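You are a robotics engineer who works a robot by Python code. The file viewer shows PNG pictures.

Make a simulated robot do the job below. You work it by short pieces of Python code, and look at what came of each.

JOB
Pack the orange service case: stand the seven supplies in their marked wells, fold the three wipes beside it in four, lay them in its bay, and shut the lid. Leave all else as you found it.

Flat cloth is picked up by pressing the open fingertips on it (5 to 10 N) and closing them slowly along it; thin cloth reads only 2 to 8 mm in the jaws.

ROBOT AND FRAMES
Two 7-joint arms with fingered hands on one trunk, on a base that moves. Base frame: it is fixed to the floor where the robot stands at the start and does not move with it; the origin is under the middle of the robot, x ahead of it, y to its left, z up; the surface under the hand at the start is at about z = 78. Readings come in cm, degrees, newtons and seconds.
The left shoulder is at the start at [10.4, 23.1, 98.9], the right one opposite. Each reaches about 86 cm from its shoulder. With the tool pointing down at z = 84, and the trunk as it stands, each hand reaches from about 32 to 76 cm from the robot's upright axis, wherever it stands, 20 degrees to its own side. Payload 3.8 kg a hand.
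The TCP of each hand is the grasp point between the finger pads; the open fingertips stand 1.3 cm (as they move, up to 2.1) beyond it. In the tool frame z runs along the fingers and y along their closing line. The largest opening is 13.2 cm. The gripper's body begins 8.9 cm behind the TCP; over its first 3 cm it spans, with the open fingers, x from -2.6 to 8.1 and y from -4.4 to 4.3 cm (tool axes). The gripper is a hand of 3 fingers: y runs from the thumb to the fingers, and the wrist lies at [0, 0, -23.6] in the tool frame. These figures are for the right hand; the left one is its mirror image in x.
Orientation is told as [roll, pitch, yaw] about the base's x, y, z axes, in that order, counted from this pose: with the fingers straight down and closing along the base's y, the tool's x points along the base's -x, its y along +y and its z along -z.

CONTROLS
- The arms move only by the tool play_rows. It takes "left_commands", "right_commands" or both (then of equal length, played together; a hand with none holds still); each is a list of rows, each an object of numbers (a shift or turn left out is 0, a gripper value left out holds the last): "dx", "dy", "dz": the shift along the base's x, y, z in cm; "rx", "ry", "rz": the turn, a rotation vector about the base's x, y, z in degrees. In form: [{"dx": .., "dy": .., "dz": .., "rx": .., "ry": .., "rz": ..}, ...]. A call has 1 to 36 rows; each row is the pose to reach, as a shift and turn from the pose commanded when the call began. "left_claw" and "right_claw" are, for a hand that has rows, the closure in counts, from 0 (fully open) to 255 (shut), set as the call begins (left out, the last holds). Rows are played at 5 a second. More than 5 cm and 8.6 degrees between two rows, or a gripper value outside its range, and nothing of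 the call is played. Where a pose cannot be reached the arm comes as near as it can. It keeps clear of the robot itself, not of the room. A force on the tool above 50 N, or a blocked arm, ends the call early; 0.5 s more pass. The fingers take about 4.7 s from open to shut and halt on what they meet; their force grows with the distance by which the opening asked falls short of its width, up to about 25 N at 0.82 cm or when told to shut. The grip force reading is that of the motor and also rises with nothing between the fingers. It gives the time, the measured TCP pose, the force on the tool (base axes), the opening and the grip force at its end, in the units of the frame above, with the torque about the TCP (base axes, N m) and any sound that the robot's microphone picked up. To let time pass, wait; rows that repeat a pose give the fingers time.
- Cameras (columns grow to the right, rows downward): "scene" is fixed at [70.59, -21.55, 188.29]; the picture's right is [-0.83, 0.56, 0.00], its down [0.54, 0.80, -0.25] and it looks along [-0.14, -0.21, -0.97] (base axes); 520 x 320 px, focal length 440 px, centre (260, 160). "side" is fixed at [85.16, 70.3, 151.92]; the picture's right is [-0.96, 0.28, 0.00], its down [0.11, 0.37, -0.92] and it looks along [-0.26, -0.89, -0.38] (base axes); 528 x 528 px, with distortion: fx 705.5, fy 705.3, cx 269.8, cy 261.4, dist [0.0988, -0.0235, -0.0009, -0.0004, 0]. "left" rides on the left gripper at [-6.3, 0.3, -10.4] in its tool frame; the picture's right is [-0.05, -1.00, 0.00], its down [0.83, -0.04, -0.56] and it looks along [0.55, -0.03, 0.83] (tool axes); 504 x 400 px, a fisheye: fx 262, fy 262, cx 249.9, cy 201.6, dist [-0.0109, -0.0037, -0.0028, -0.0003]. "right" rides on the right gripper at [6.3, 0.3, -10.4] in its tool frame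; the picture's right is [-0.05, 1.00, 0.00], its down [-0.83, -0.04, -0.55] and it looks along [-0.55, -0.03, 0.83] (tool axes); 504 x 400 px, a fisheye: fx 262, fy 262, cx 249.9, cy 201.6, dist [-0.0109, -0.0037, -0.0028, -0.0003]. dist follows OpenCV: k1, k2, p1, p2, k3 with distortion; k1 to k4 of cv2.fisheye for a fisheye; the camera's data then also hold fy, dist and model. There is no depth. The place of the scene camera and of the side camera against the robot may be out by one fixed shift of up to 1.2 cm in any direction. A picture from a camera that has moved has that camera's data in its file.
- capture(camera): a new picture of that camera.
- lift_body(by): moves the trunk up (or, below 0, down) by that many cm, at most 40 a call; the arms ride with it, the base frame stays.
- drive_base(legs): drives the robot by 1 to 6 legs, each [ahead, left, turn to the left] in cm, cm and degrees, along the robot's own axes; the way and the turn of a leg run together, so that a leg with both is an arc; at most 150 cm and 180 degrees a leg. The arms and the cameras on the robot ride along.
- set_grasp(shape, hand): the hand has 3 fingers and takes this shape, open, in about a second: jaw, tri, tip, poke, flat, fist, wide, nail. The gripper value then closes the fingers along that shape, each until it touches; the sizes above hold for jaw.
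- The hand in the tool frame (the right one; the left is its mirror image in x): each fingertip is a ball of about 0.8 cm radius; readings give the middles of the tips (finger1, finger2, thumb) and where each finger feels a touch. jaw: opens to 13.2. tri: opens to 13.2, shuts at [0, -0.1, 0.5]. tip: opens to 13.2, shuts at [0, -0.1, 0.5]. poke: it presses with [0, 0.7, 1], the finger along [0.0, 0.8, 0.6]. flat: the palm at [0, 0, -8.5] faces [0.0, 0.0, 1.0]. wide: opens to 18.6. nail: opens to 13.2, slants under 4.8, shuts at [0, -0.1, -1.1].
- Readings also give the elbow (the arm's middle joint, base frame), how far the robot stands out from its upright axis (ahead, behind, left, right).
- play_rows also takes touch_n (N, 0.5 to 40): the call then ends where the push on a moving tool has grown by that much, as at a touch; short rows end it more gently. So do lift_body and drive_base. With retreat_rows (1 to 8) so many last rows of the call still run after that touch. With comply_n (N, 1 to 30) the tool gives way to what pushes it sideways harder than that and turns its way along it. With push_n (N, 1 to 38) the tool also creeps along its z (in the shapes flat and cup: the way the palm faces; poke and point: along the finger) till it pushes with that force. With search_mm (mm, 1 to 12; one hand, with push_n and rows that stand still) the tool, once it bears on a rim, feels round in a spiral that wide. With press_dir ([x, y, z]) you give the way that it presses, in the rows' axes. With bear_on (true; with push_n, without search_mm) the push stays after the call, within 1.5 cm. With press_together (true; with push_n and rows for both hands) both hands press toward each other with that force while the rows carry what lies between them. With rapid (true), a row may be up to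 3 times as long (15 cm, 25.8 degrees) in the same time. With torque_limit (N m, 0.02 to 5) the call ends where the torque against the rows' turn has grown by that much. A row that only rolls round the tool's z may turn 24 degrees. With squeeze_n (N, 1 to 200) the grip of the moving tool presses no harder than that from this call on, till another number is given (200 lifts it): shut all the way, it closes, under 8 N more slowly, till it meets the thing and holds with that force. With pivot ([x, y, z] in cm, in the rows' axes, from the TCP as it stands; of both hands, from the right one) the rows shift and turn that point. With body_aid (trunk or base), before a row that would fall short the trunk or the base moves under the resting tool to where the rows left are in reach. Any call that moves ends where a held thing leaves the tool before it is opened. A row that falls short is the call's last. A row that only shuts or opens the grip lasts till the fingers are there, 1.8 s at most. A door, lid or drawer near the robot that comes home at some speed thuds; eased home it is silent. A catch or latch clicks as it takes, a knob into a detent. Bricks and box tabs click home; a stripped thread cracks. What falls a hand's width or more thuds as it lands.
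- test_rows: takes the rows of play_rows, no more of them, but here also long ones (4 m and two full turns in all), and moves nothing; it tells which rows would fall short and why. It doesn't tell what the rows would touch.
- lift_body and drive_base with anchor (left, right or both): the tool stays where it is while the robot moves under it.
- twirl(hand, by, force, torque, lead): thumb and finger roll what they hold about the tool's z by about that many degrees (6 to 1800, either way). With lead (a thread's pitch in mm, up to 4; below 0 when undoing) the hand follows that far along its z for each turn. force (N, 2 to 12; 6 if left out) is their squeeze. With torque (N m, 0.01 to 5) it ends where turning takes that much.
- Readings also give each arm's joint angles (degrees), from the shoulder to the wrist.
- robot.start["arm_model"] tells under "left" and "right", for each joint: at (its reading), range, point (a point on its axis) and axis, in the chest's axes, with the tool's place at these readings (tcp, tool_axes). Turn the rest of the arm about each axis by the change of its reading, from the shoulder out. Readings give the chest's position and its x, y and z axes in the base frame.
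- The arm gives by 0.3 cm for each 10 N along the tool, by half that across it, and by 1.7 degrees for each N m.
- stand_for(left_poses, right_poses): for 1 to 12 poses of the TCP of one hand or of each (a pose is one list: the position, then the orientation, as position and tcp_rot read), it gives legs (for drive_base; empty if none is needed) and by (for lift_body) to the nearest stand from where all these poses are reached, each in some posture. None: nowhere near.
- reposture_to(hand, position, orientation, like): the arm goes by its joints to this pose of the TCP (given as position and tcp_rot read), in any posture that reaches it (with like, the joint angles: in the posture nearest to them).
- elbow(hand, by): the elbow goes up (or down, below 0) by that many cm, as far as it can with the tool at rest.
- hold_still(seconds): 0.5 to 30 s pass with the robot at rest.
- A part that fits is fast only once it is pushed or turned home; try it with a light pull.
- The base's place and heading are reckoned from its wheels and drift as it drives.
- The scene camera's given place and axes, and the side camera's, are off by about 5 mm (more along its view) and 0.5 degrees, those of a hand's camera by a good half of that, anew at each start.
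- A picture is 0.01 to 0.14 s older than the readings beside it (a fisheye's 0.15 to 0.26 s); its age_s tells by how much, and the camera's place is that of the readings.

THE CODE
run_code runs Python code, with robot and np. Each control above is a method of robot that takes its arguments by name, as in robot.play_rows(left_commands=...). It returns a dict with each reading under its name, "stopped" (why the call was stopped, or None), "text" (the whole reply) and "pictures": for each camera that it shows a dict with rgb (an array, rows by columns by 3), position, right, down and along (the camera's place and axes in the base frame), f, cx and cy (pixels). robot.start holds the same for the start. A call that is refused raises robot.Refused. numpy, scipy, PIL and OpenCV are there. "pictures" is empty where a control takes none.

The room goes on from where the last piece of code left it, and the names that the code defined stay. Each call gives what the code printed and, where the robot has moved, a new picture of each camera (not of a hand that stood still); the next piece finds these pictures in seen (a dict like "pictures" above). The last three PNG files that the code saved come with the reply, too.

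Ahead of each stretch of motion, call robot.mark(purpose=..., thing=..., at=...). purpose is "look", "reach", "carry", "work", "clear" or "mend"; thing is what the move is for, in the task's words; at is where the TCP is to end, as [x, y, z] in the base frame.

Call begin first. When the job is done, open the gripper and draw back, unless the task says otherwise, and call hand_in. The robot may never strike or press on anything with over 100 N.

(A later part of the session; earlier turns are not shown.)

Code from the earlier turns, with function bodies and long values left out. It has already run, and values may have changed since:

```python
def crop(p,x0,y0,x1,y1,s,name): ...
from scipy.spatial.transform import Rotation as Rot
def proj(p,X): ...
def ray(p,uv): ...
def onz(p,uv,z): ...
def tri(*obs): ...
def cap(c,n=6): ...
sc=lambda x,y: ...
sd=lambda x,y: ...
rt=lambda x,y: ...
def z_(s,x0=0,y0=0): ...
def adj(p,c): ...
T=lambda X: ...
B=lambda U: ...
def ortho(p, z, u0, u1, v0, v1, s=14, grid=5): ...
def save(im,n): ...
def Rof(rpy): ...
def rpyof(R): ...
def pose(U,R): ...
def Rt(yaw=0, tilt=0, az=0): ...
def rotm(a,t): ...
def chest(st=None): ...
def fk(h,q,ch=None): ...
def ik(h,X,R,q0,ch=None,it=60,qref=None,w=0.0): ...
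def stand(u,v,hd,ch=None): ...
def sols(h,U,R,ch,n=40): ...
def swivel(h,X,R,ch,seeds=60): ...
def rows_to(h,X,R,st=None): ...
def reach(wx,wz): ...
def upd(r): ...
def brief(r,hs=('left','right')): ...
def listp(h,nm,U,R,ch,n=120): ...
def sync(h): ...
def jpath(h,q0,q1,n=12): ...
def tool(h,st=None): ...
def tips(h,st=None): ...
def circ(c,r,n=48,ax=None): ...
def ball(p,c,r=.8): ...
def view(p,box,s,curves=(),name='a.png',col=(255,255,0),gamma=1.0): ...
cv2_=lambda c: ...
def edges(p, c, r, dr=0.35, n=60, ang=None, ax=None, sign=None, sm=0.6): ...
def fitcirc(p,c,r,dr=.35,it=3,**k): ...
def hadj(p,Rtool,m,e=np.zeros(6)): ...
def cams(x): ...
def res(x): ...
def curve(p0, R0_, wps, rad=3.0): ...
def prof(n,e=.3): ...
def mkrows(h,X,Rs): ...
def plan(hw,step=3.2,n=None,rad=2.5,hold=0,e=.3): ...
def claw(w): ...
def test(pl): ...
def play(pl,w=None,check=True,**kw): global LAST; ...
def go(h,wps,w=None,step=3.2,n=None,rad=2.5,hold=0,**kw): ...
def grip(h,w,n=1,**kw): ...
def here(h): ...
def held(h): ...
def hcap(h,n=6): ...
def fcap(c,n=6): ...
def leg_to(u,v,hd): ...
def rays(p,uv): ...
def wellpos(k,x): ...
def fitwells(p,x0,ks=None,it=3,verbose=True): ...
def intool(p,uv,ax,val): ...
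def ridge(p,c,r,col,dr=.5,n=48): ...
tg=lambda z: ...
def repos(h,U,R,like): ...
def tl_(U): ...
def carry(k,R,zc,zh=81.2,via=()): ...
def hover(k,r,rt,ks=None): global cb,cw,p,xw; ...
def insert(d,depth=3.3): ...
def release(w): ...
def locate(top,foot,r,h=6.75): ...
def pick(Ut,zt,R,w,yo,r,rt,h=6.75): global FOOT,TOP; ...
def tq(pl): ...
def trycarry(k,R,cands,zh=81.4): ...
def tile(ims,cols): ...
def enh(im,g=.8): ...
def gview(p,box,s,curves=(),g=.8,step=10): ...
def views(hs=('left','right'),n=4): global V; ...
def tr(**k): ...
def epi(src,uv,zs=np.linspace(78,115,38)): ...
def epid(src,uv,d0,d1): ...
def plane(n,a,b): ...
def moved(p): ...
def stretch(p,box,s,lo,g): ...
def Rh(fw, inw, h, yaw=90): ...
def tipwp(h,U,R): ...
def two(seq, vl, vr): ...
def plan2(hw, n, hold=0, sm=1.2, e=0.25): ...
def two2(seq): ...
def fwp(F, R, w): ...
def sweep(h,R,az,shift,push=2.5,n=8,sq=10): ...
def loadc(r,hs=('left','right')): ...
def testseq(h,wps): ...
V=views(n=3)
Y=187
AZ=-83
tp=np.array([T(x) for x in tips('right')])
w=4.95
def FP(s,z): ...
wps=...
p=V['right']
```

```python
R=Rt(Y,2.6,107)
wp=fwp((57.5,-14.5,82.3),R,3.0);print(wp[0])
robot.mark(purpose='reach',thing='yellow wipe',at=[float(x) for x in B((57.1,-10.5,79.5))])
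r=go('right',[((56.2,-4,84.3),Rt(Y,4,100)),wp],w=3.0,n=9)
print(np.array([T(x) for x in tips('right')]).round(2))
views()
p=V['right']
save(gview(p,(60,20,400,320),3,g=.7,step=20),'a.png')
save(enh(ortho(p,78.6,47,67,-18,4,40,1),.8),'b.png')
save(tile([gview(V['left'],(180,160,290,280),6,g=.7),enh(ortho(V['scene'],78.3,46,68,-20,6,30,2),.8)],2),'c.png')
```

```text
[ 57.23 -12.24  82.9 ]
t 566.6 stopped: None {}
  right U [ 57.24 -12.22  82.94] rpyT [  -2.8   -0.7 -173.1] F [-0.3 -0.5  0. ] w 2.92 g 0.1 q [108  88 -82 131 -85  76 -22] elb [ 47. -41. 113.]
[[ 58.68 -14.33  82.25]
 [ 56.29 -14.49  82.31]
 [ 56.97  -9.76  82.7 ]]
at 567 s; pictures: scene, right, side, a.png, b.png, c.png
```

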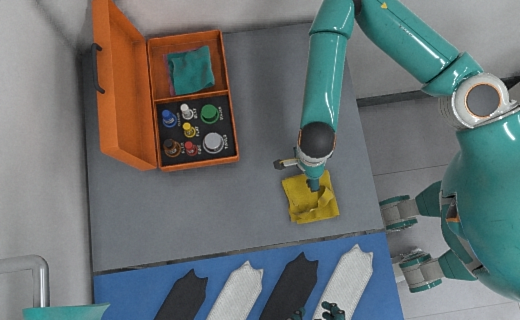

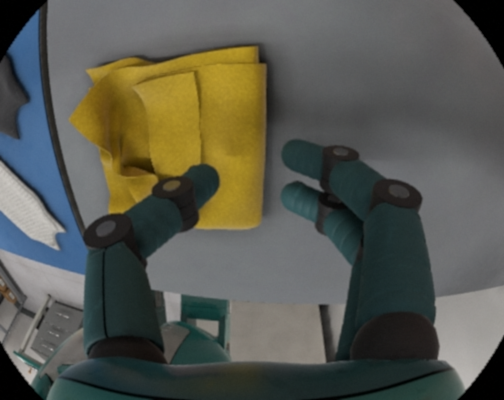

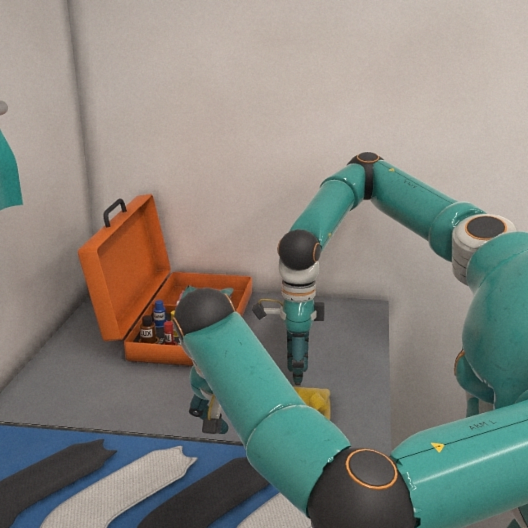

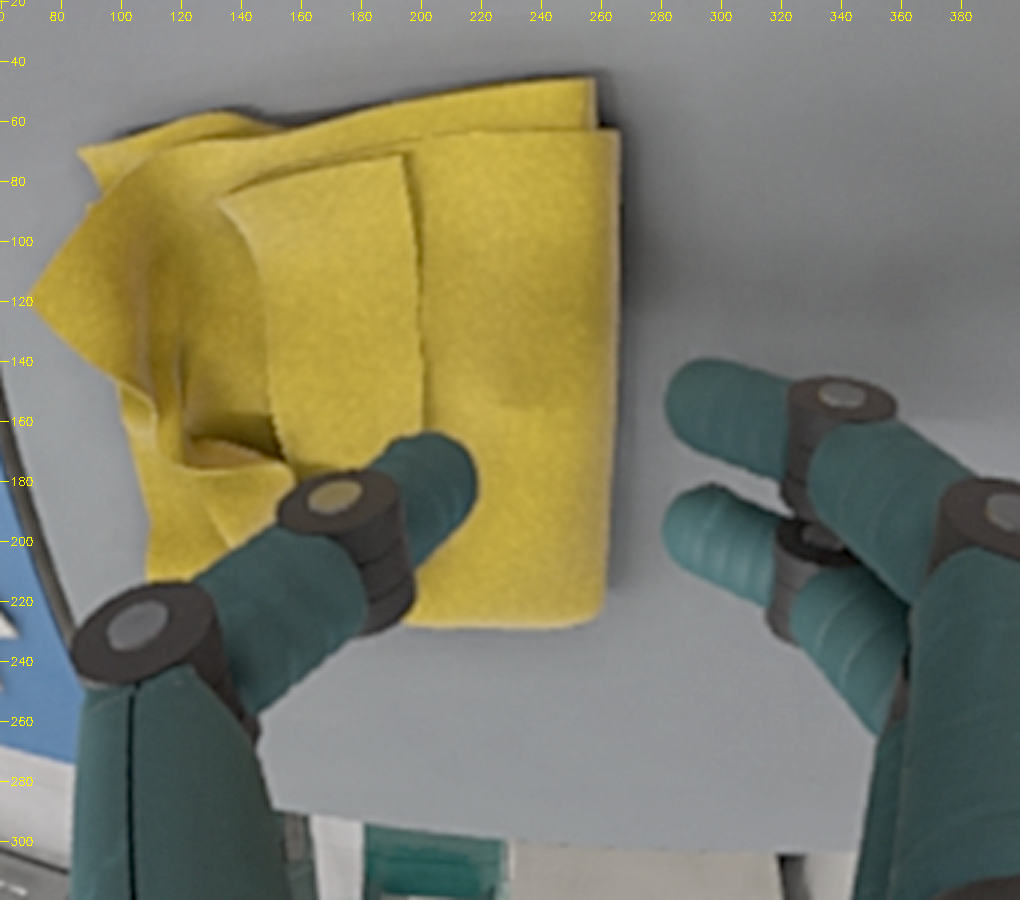

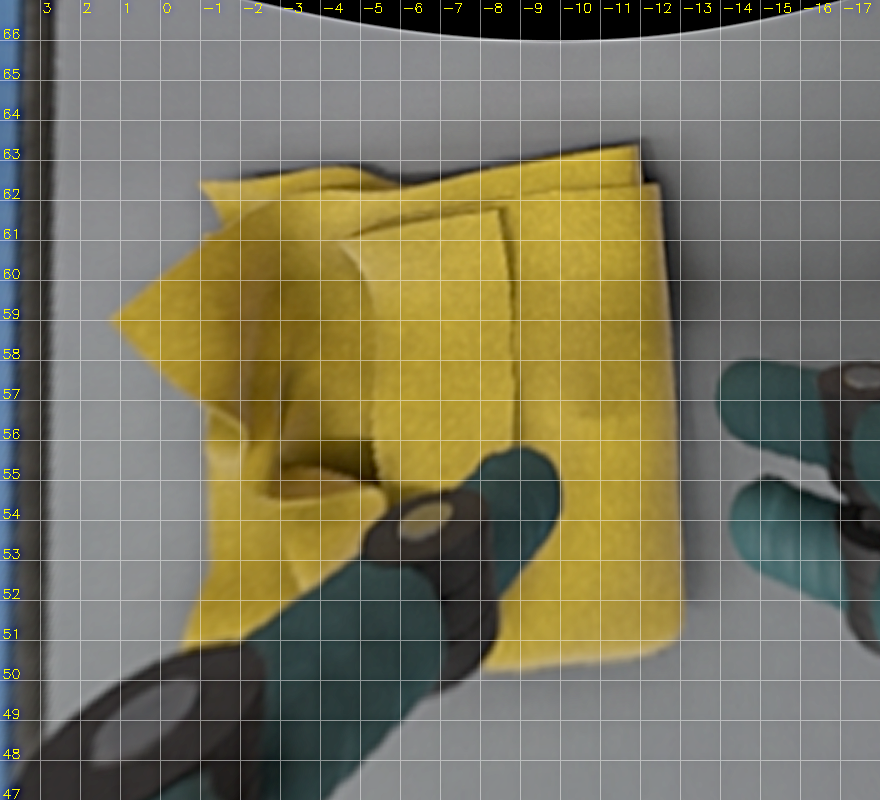

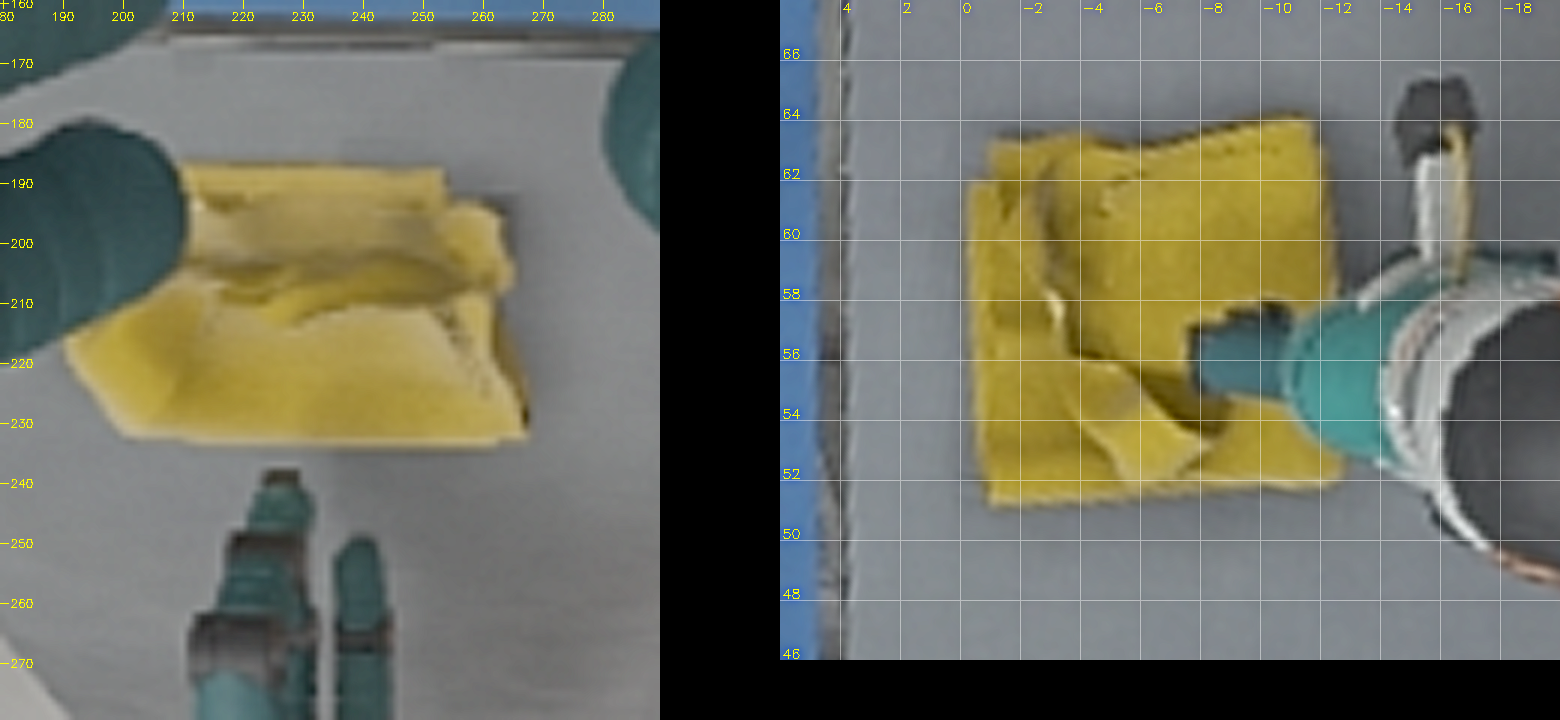

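```python
r=go('right',[fwp((57.45,-14.3,79.6),R,3.0)],n=4)
r=sweep('right',R,97,1.6)
tp=np.array([T(x) for x in tips('right')]);print(np.linalg.norm(tp[:2]-tp[2],axis=1)-1.6)
views()
p=V['right']
save(gview(p,(60,20,400,320),3,g=.7,step=20),'a.png')
save(tile([gview(V['left'],(180,160,290,280),6,g=.7),enh(ortho(V['scene'],78.3,46,68,-20,6,30,2),.8)],2),'c.png')
```

```text
t 567.8 stopped: None {}
  right U [ 57.18 -12.02  80.21] rpyT [  -2.8   -0.7 -173.1] F [-0.3 -0.   0. ] w 2.92 g 0.0 q [104  86 -83 131 -89  73 -21] elb [ 48. -41. 111.]
t 569.1 stopped: stopped in row 4 (right hand): the force on the tool changed by as much as was asked; the commanded pose now lies on the row's line, as far along as the tool got {}
  right U [ 57.16 -12.02  79.42] rpyT [  -2.8   -0.6 -173.1] F [0.  0.  0.8] w 2.96 g 0.2 q [103  85 -83 131 -90  72 -20] elb [ 48. -40. 111.]
[[ 58.61 -14.12  78.74]
 [ 56.22 -14.33  78.84]
 [ 56.89  -9.56  79.18]]
t 571.5 stopped: None {}
  right U [ 56.96 -10.6   79.56] rpyT [  -1.9   -0.3 -173.1] F [ 0.2 -2.7  3.3] w 0.0 g 9.5 q [104  82 -83 131 -91  74 -17] elb [ 49. -39. 111.]
[[ 58.2  -11.24  78.89]
 [ 55.92 -11.77  78.96]
 [ 56.88 -10.25  79.18]]
[0.07 0.21]
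at 572 s; pictures: scene, right, side, a.png, c.png
```

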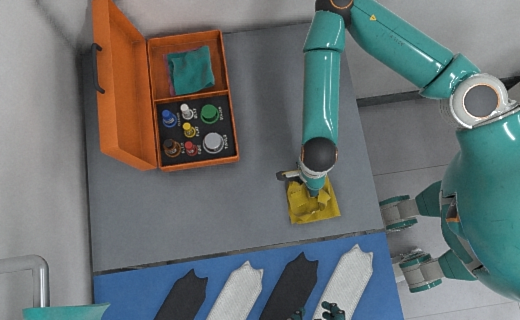

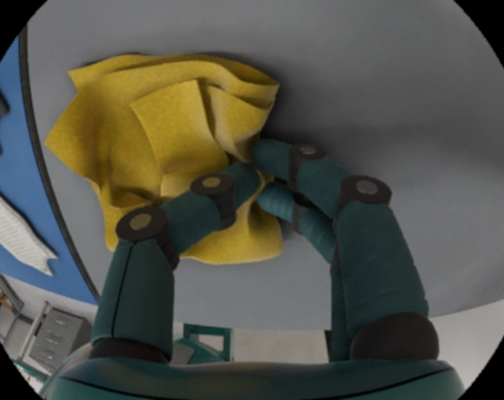

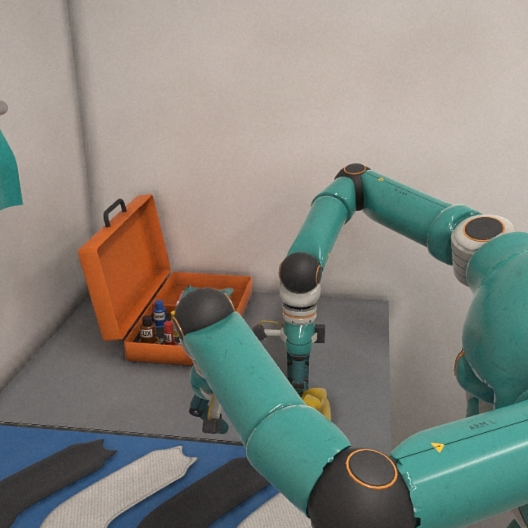

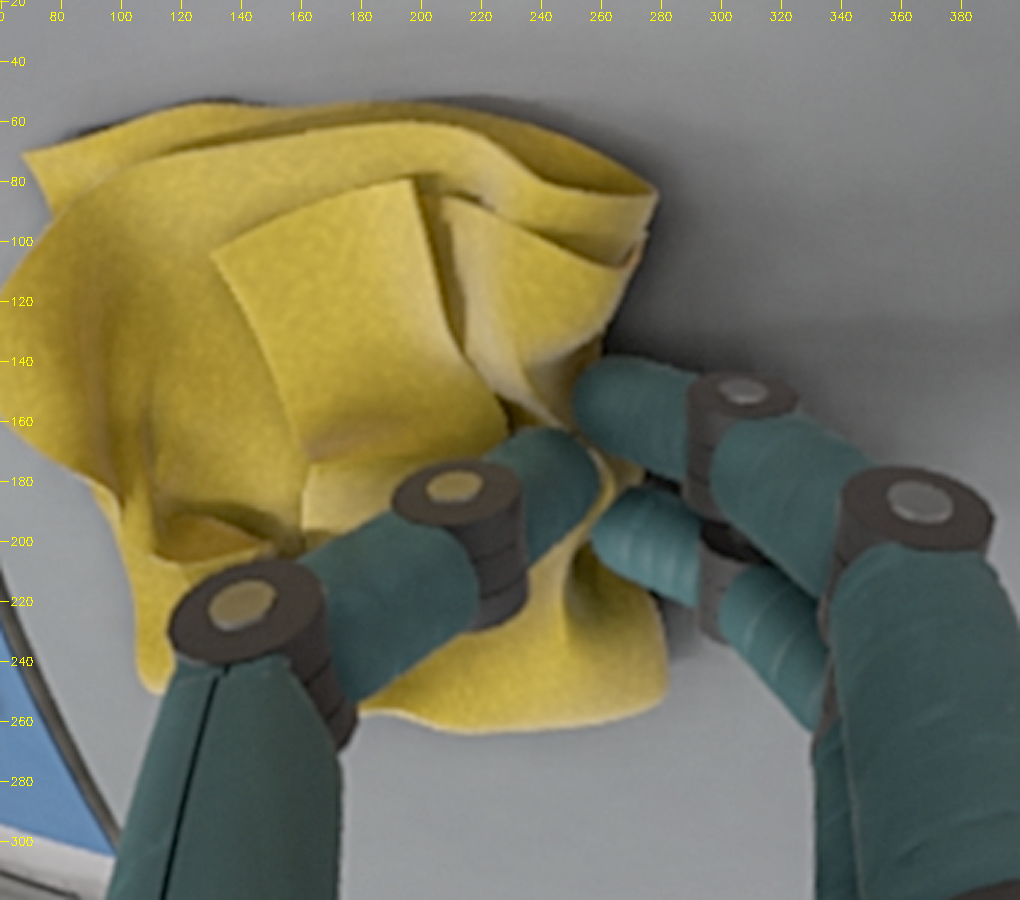

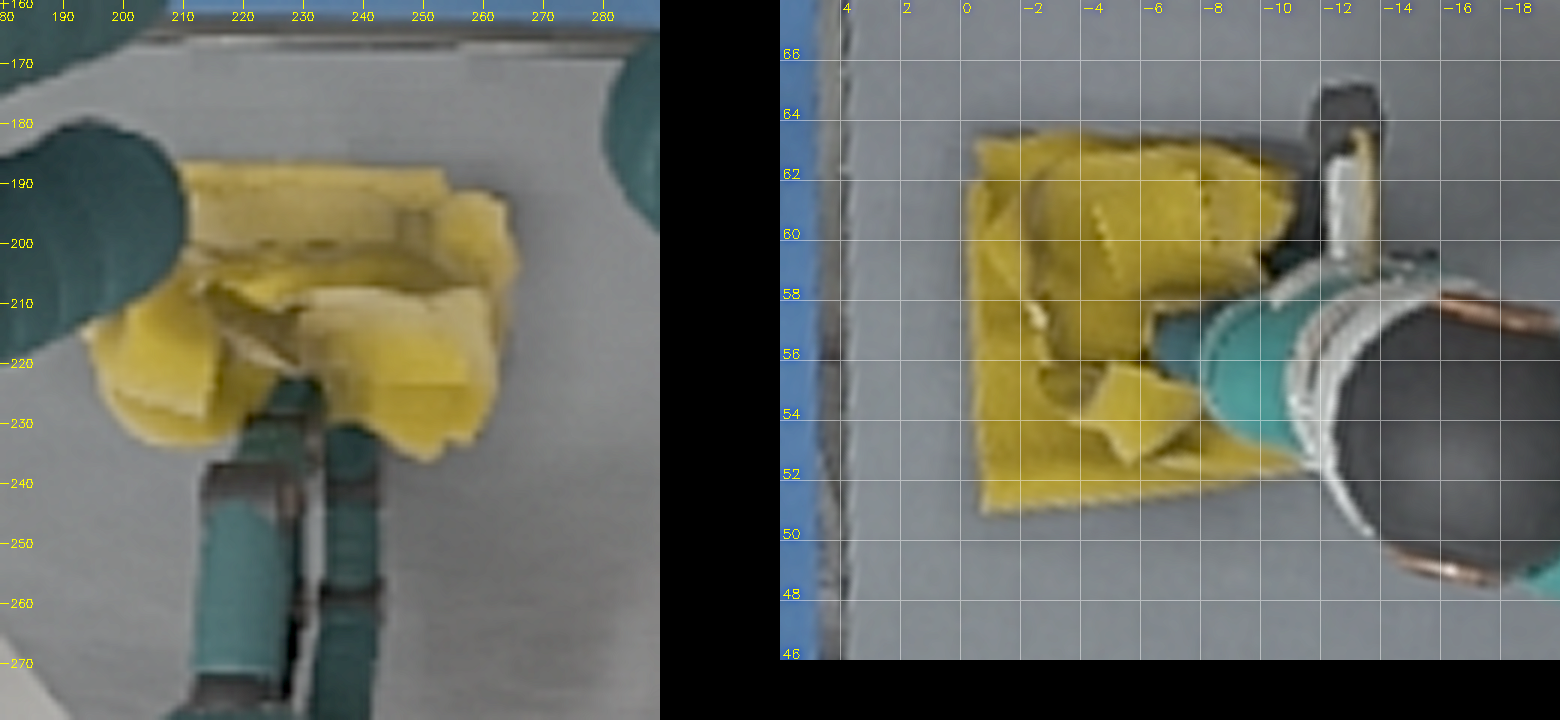

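```python
robot.mark(purpose='mend',thing='yellow wipe',at=[float(x) for x in B((56.6,-6,82.5))])
p=here('right')
r=go('right',[(p+np.array([0,-.4,.35]),Rt(Y,2.6,107))],w=2.0,n=4,squeeze_n=200)
r=go('right',[(p+np.array([0,-.4,2.2]),Rt(Y,4,107)),((56.9,-7.6,83.4),Rt(Y,12,97))],w=4.4,n=8,rad=1)
print(np.array([T(x) for x in tips('right')]).round(2))
views()
p=V['right']
save(gview(p,(100,20,440,320),3,g=.7,step=20),'a.png')
save(enh(ortho(p,78.7,47,67,-18,4,40,1),.8),'b.png')
save(tile([gview(V['left'],(180,160,290,280),6,g=.7),enh(ortho(V['scene'],78.3,46,68,-20,6,30,2),.8)],2),'c.png')
```

```text
t 573.3 stopped: None {}
  right U [ 56.94 -10.85  79.87] rpyT [  -2.8   -0.5 -172.8] F [-0.1 -0.2 -0.4] w 2.18 g 0.1 q [104  84 -82 131 -90  73 -18] elb [ 49. -40. 111.]
t 575.3 stopped: None {}
  right U [56.91 -7.41 83.37] rpyT [ -12.5   -0.1 -172.9] F [-0.3 -0.4  0.1] w 4.51 g 0.1 q [104  86 -77 131 -82  68 -22] elb [ 48. -40. 112.]
[[ 58.53 -10.01  82.18]
 [ 56.05 -10.31  82.19]
 [ 56.59  -4.34  83.66]]
at 575 s; pictures: scene, right, side, a.png, b.png, c.png
```

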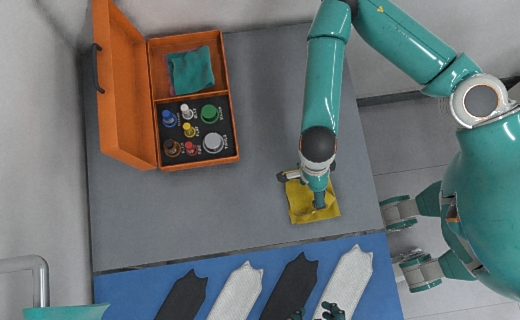

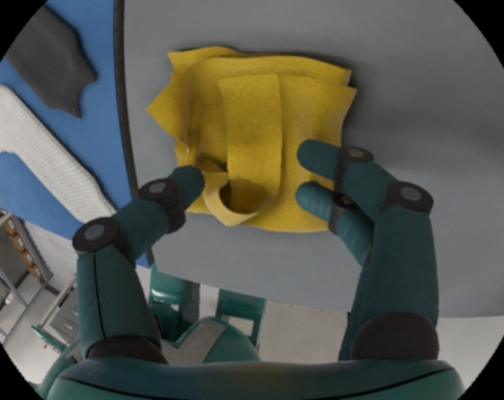

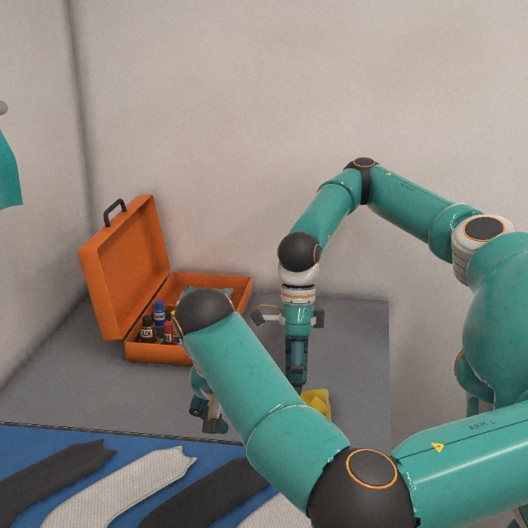

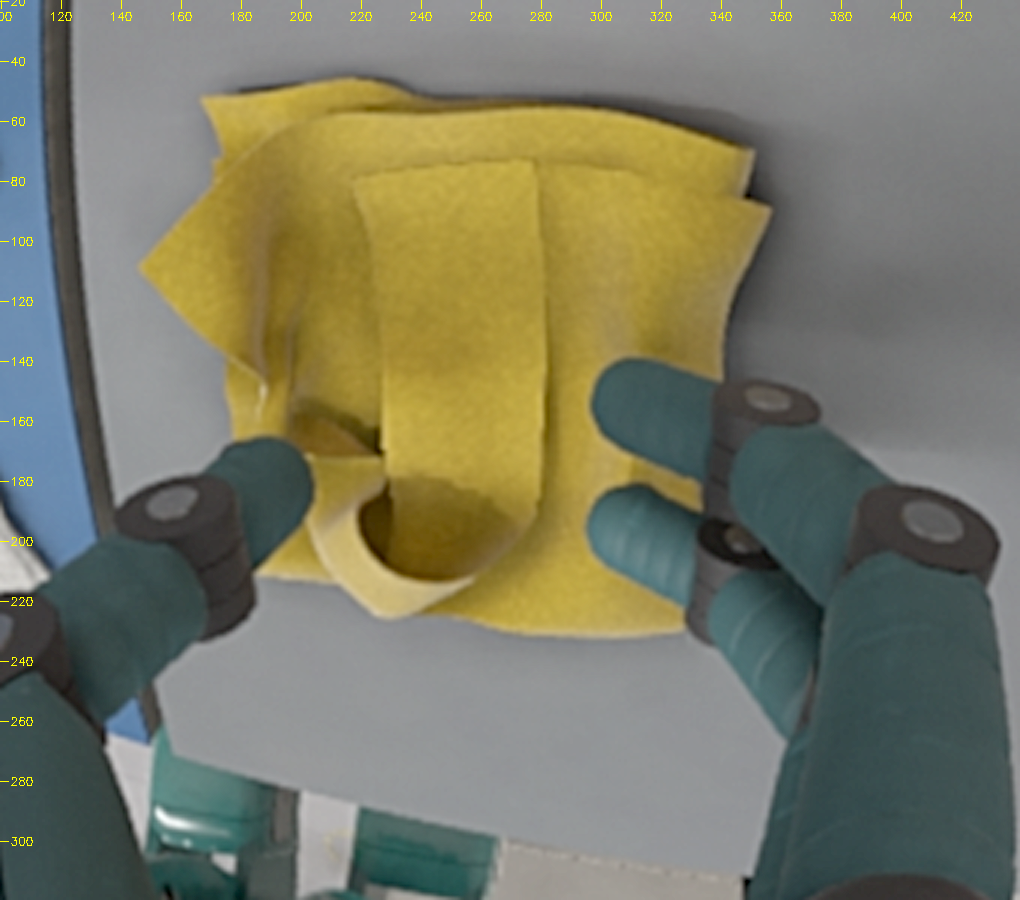

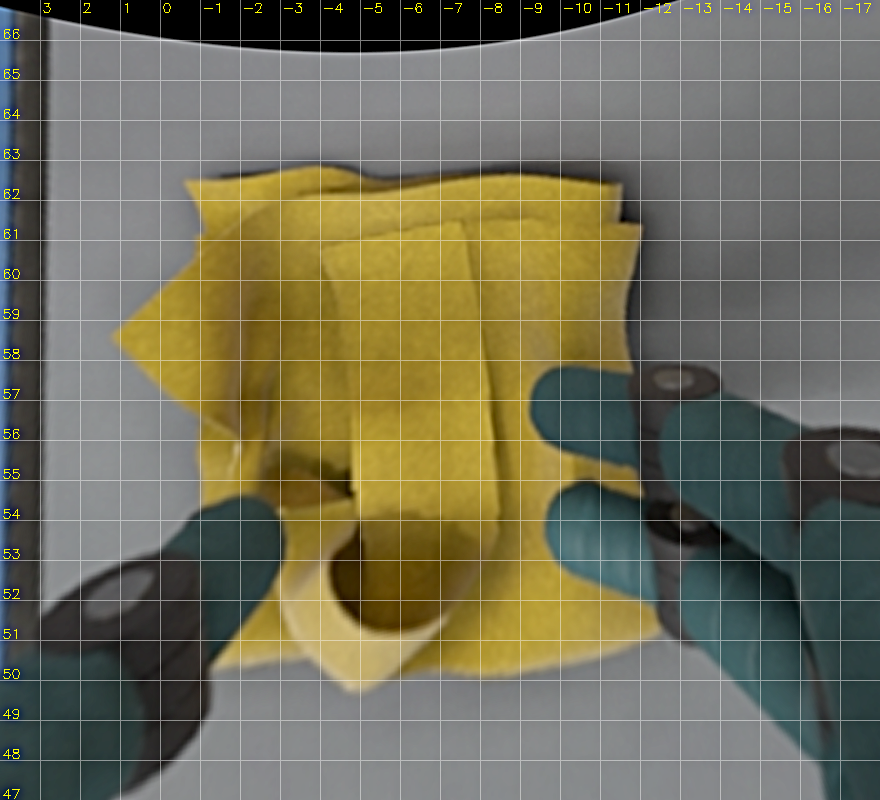

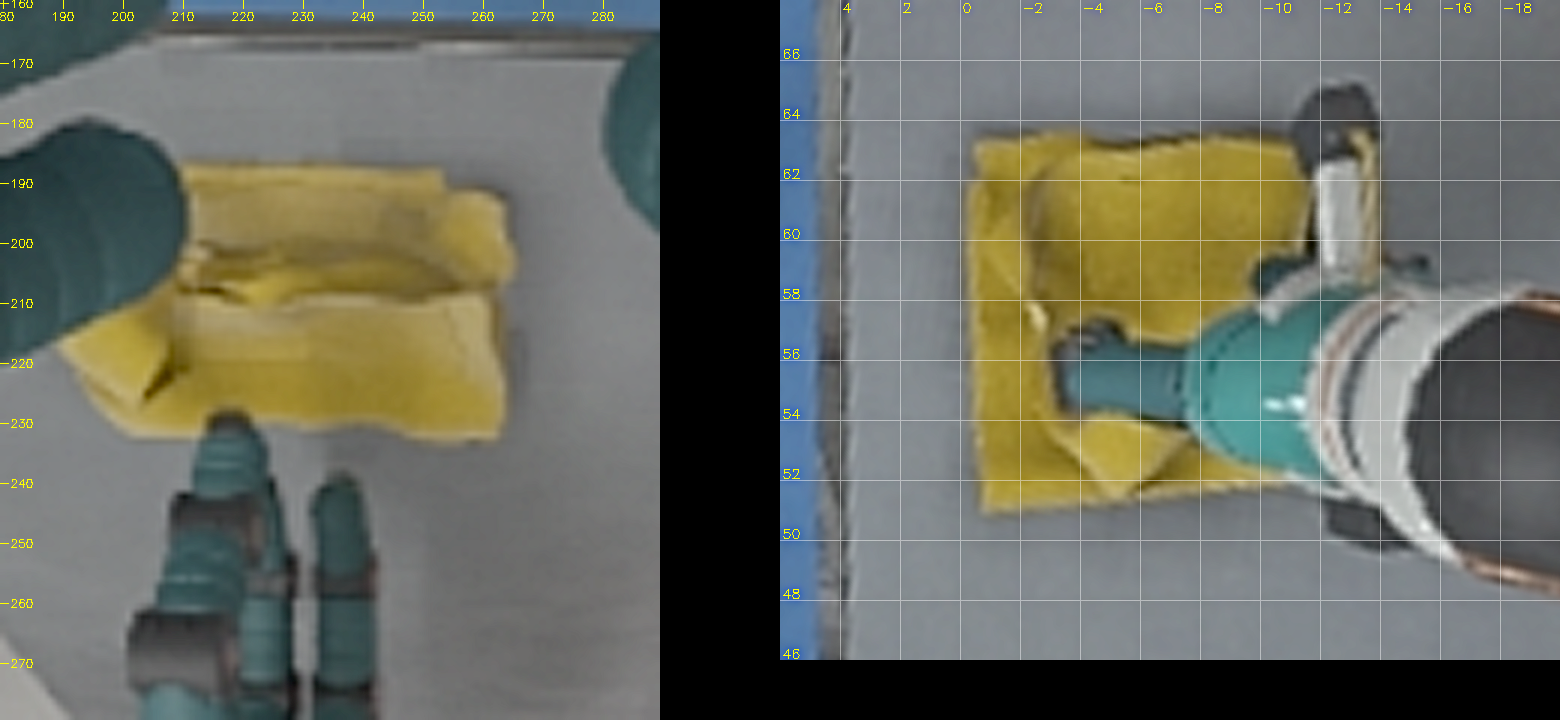

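```python
R=Rt(Y-2,14,95);w=4.5
robot.mark(purpose='work',thing='yellow wipe',at=[float(x) for x in B((56.4,3,83))])
r=go('right',[fwp((57.3,-7.5,80.1),R,w)],n=5)
p=here('right')
r=go('right',[(p+np.array([0,0,-1.3]),R)],n=4,touch_n=1.5)
print(np.array([T(x) for x in tips('right')]).round(2))
p=here('right');dd=np.array([np.cos(np.radians(95)),np.sin(np.radians(95)),0])
X=np.array([B(p+dd*5.2*s) for s in np.linspace(1/11,1,11)])
r=play({'right':(X,Rot.from_matrix([R]*len(X)))},check=False,push_n=1.8,press_dir=[0,0,-1])
print(np.array([T(x) for x in tips('right')]).round(2))
views()
p=V['right']
save(gview(p,(160,20,500,320),3,g=.7,step=20),'a.png')
save(enh(ortho(p,78.7,47,67,-18,4,40,1),.8),'b.png')
save(tile([gview(V['left'],(180,160,290,280),6,g=.7),enh(ortho(V['scene'],78.3,46,68,-20,6,30,2),.8)],2),'c.png')
```

```text
t 576.7 stopped: None {}
  right U [57.08 -4.54 81.28] rpyT [ -14.3    0.2 -174.7] F [-0.2 -0.4  0. ] w 4.51 g 0.1 q [102  81 -78 130 -87  65 -15] elb [ 50. -39. 110.]
t 578.2 stopped: stopped in row 4 (right hand): the force on the tool changed by as much as was asked; the commanded pose now lies on the row's line, as far along as the tool got {}
  right U [57.07 -4.53 80.27] rpyT [ -14.2    0.2 -174.7] F [-0.5 -0.3  0.9] w 4.47 g 0.0 q [104  81 -81 130 -88  63 -15] elb [ 50. -39. 110.]
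[[58.61 -7.15 79.  ]
 [56.13 -7.37 79.01]
 [56.85 -1.46 80.65]]
t 580.9 stopped: None {}
  right U [56.59  0.65 80.29] rpyT [ -14.1   -0.1 -175.1] F [-0.7 -1.5  2.7] w 4.54 g 0.1 q [106  70 -80 128 -91  66  -6] elb [ 54. -34. 109.]
[[58.1  -1.98 79.02]
 [55.61 -2.18 79.04]
 [56.39  3.72 80.66]]
at 581 s; pictures: scene, right, side, a.png, b.png, c.png
```

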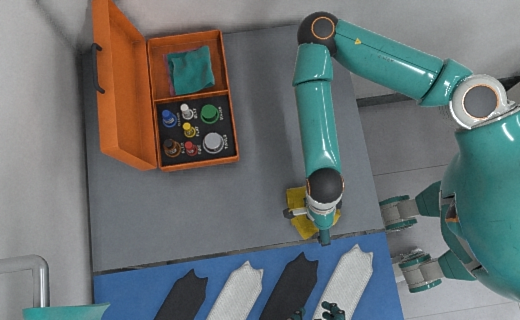

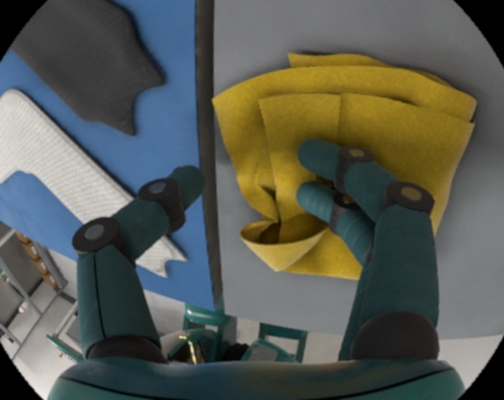

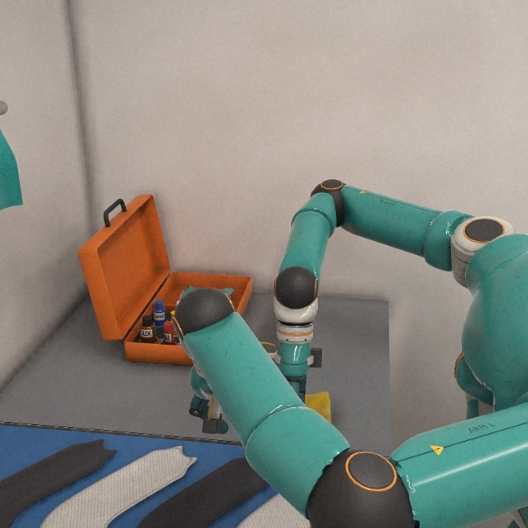

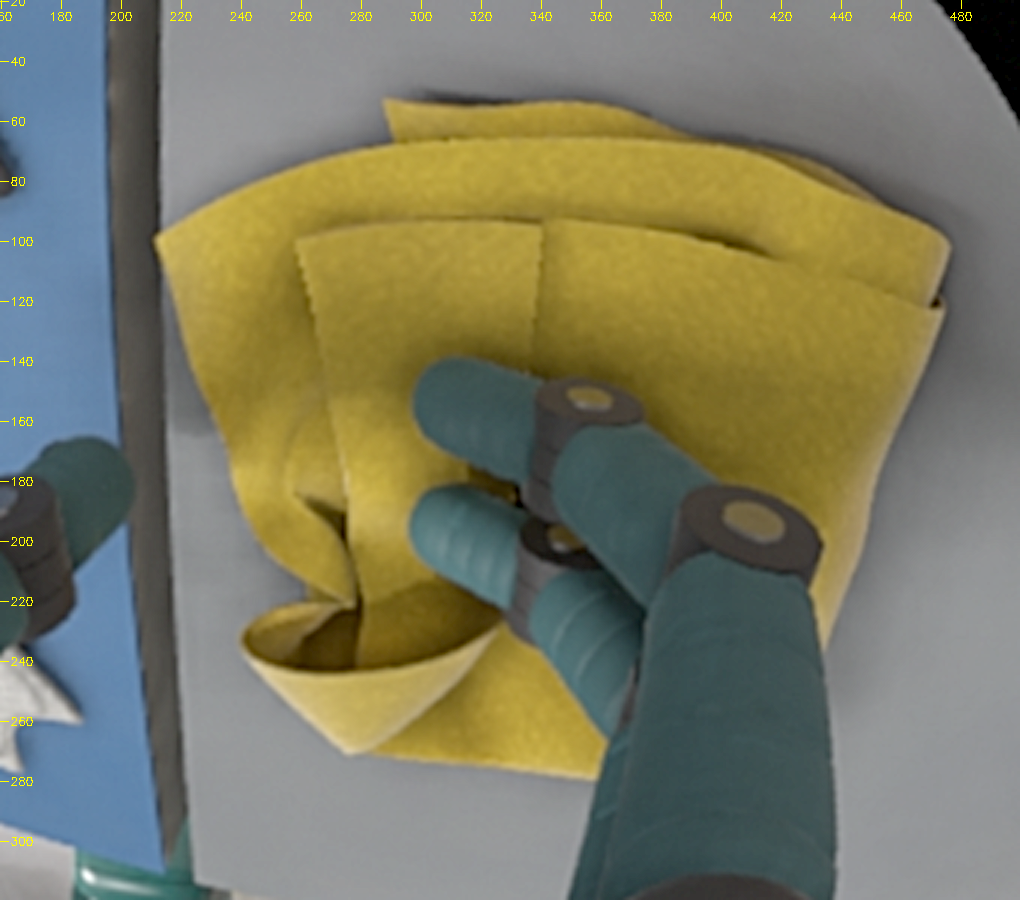

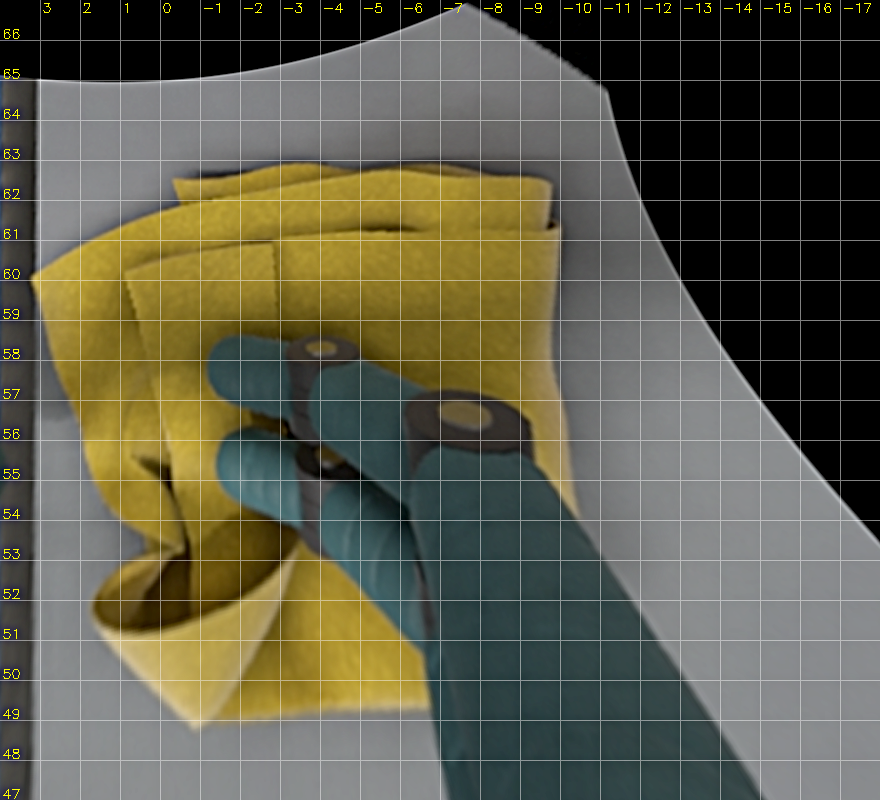

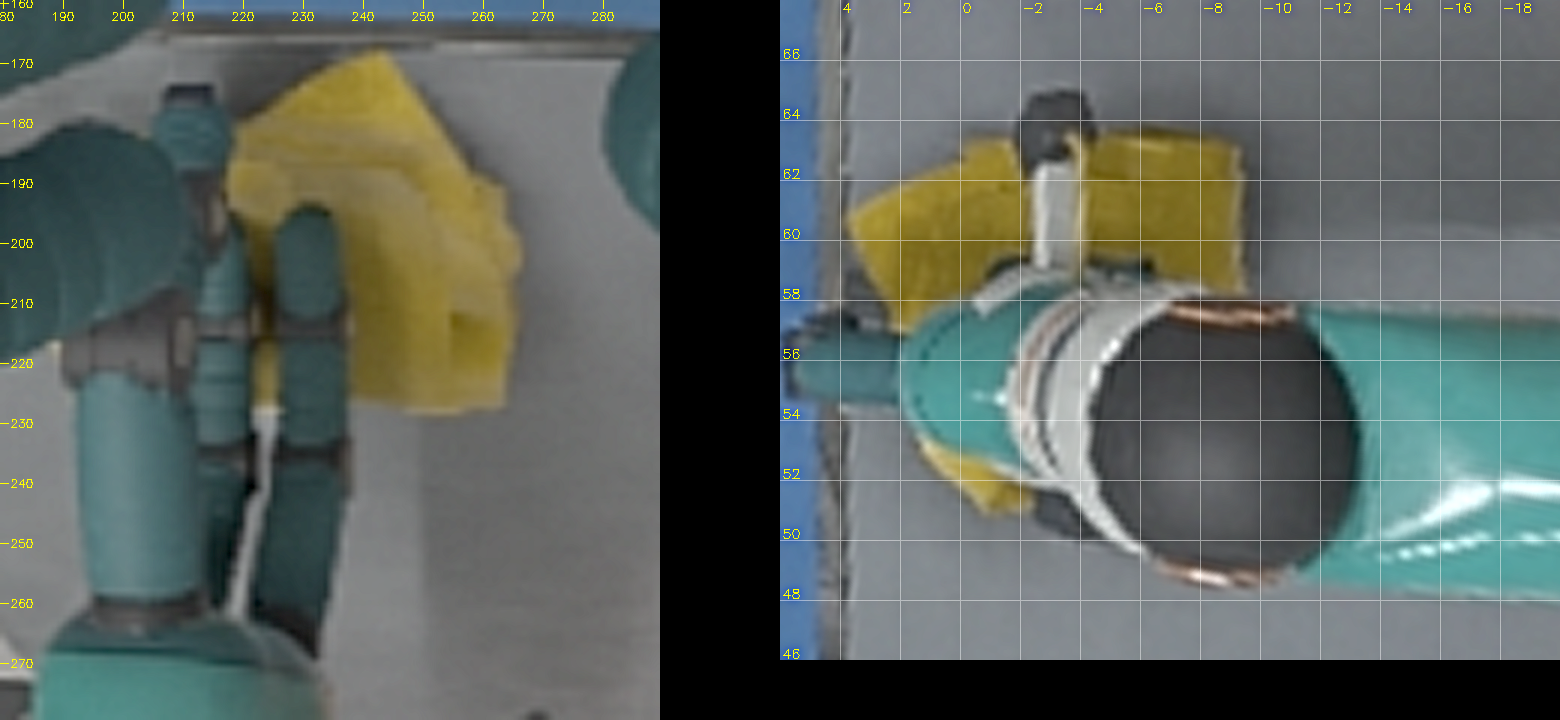

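```python
p=here('right')
robot.mark(purpose='mend',thing='yellow wipe',at=[float(x) for x in B(p-dd*4.5)])
X=np.array([B(p-dd*4.5*s) for s in np.linspace(1/9,1,9)])
r=play({'right':(X,Rot.from_matrix([R]*len(X)))},check=False,push_n=1.8,press_dir=[0,0,-1])
p=here('right')
R2=Rt(Y-2,2.6,105);wp=fwp((57.2,-13.6,82.2),R2,4.4)
robot.mark(purpose='reach',thing='yellow wipe',at=[float(x) for x in B((57,-8.5,79.5))])
r=go('right',[(p+np.array([0,0,2.2]),R),wp],n=8,rad=1)
print(np.array([T(x) for x in tips('right')]).round(2))
views()
p=V['right']
save(gview(p,(60,20,400,320),3,g=.7,step=20),'a.png')
save(enh(ortho(p,78.7,47,67,-18,4,40,1),.8),'b.png')
save(tile([gview(V['left'],(180,160,290,280),6,g=.7),enh(ortho(V['scene'],78.3,46,68,-20,6,30,2),.8)],2),'c.png')
```

```text
t 583.0 stopped: None {}
  right U [56.95 -3.79 80.26] rpyT [ -14.3    0.  -175.2] F [-0.2  0.8  2.7] w 4.44 g 0.1 q [103  79 -79 130 -89  64 -13] elb [ 51. -38. 109.]
t 585.1 stopped: None {}
  right U [ 56.97 -10.66  82.77] rpyT [  -2.3   -0.6 -174.7] F [-0.2 -0.3  0. ] w 4.53 g 0.0 q [107  84 -80 132 -86  77 -17] elb [ 49. -40. 112.]
[[ 58.41 -13.55  82.16]
 [ 56.07 -13.69  82.21]
 [ 56.74  -7.58  82.5 ]]
at 585 s; pictures: scene, right, side, a.png, b.png, c.png
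```

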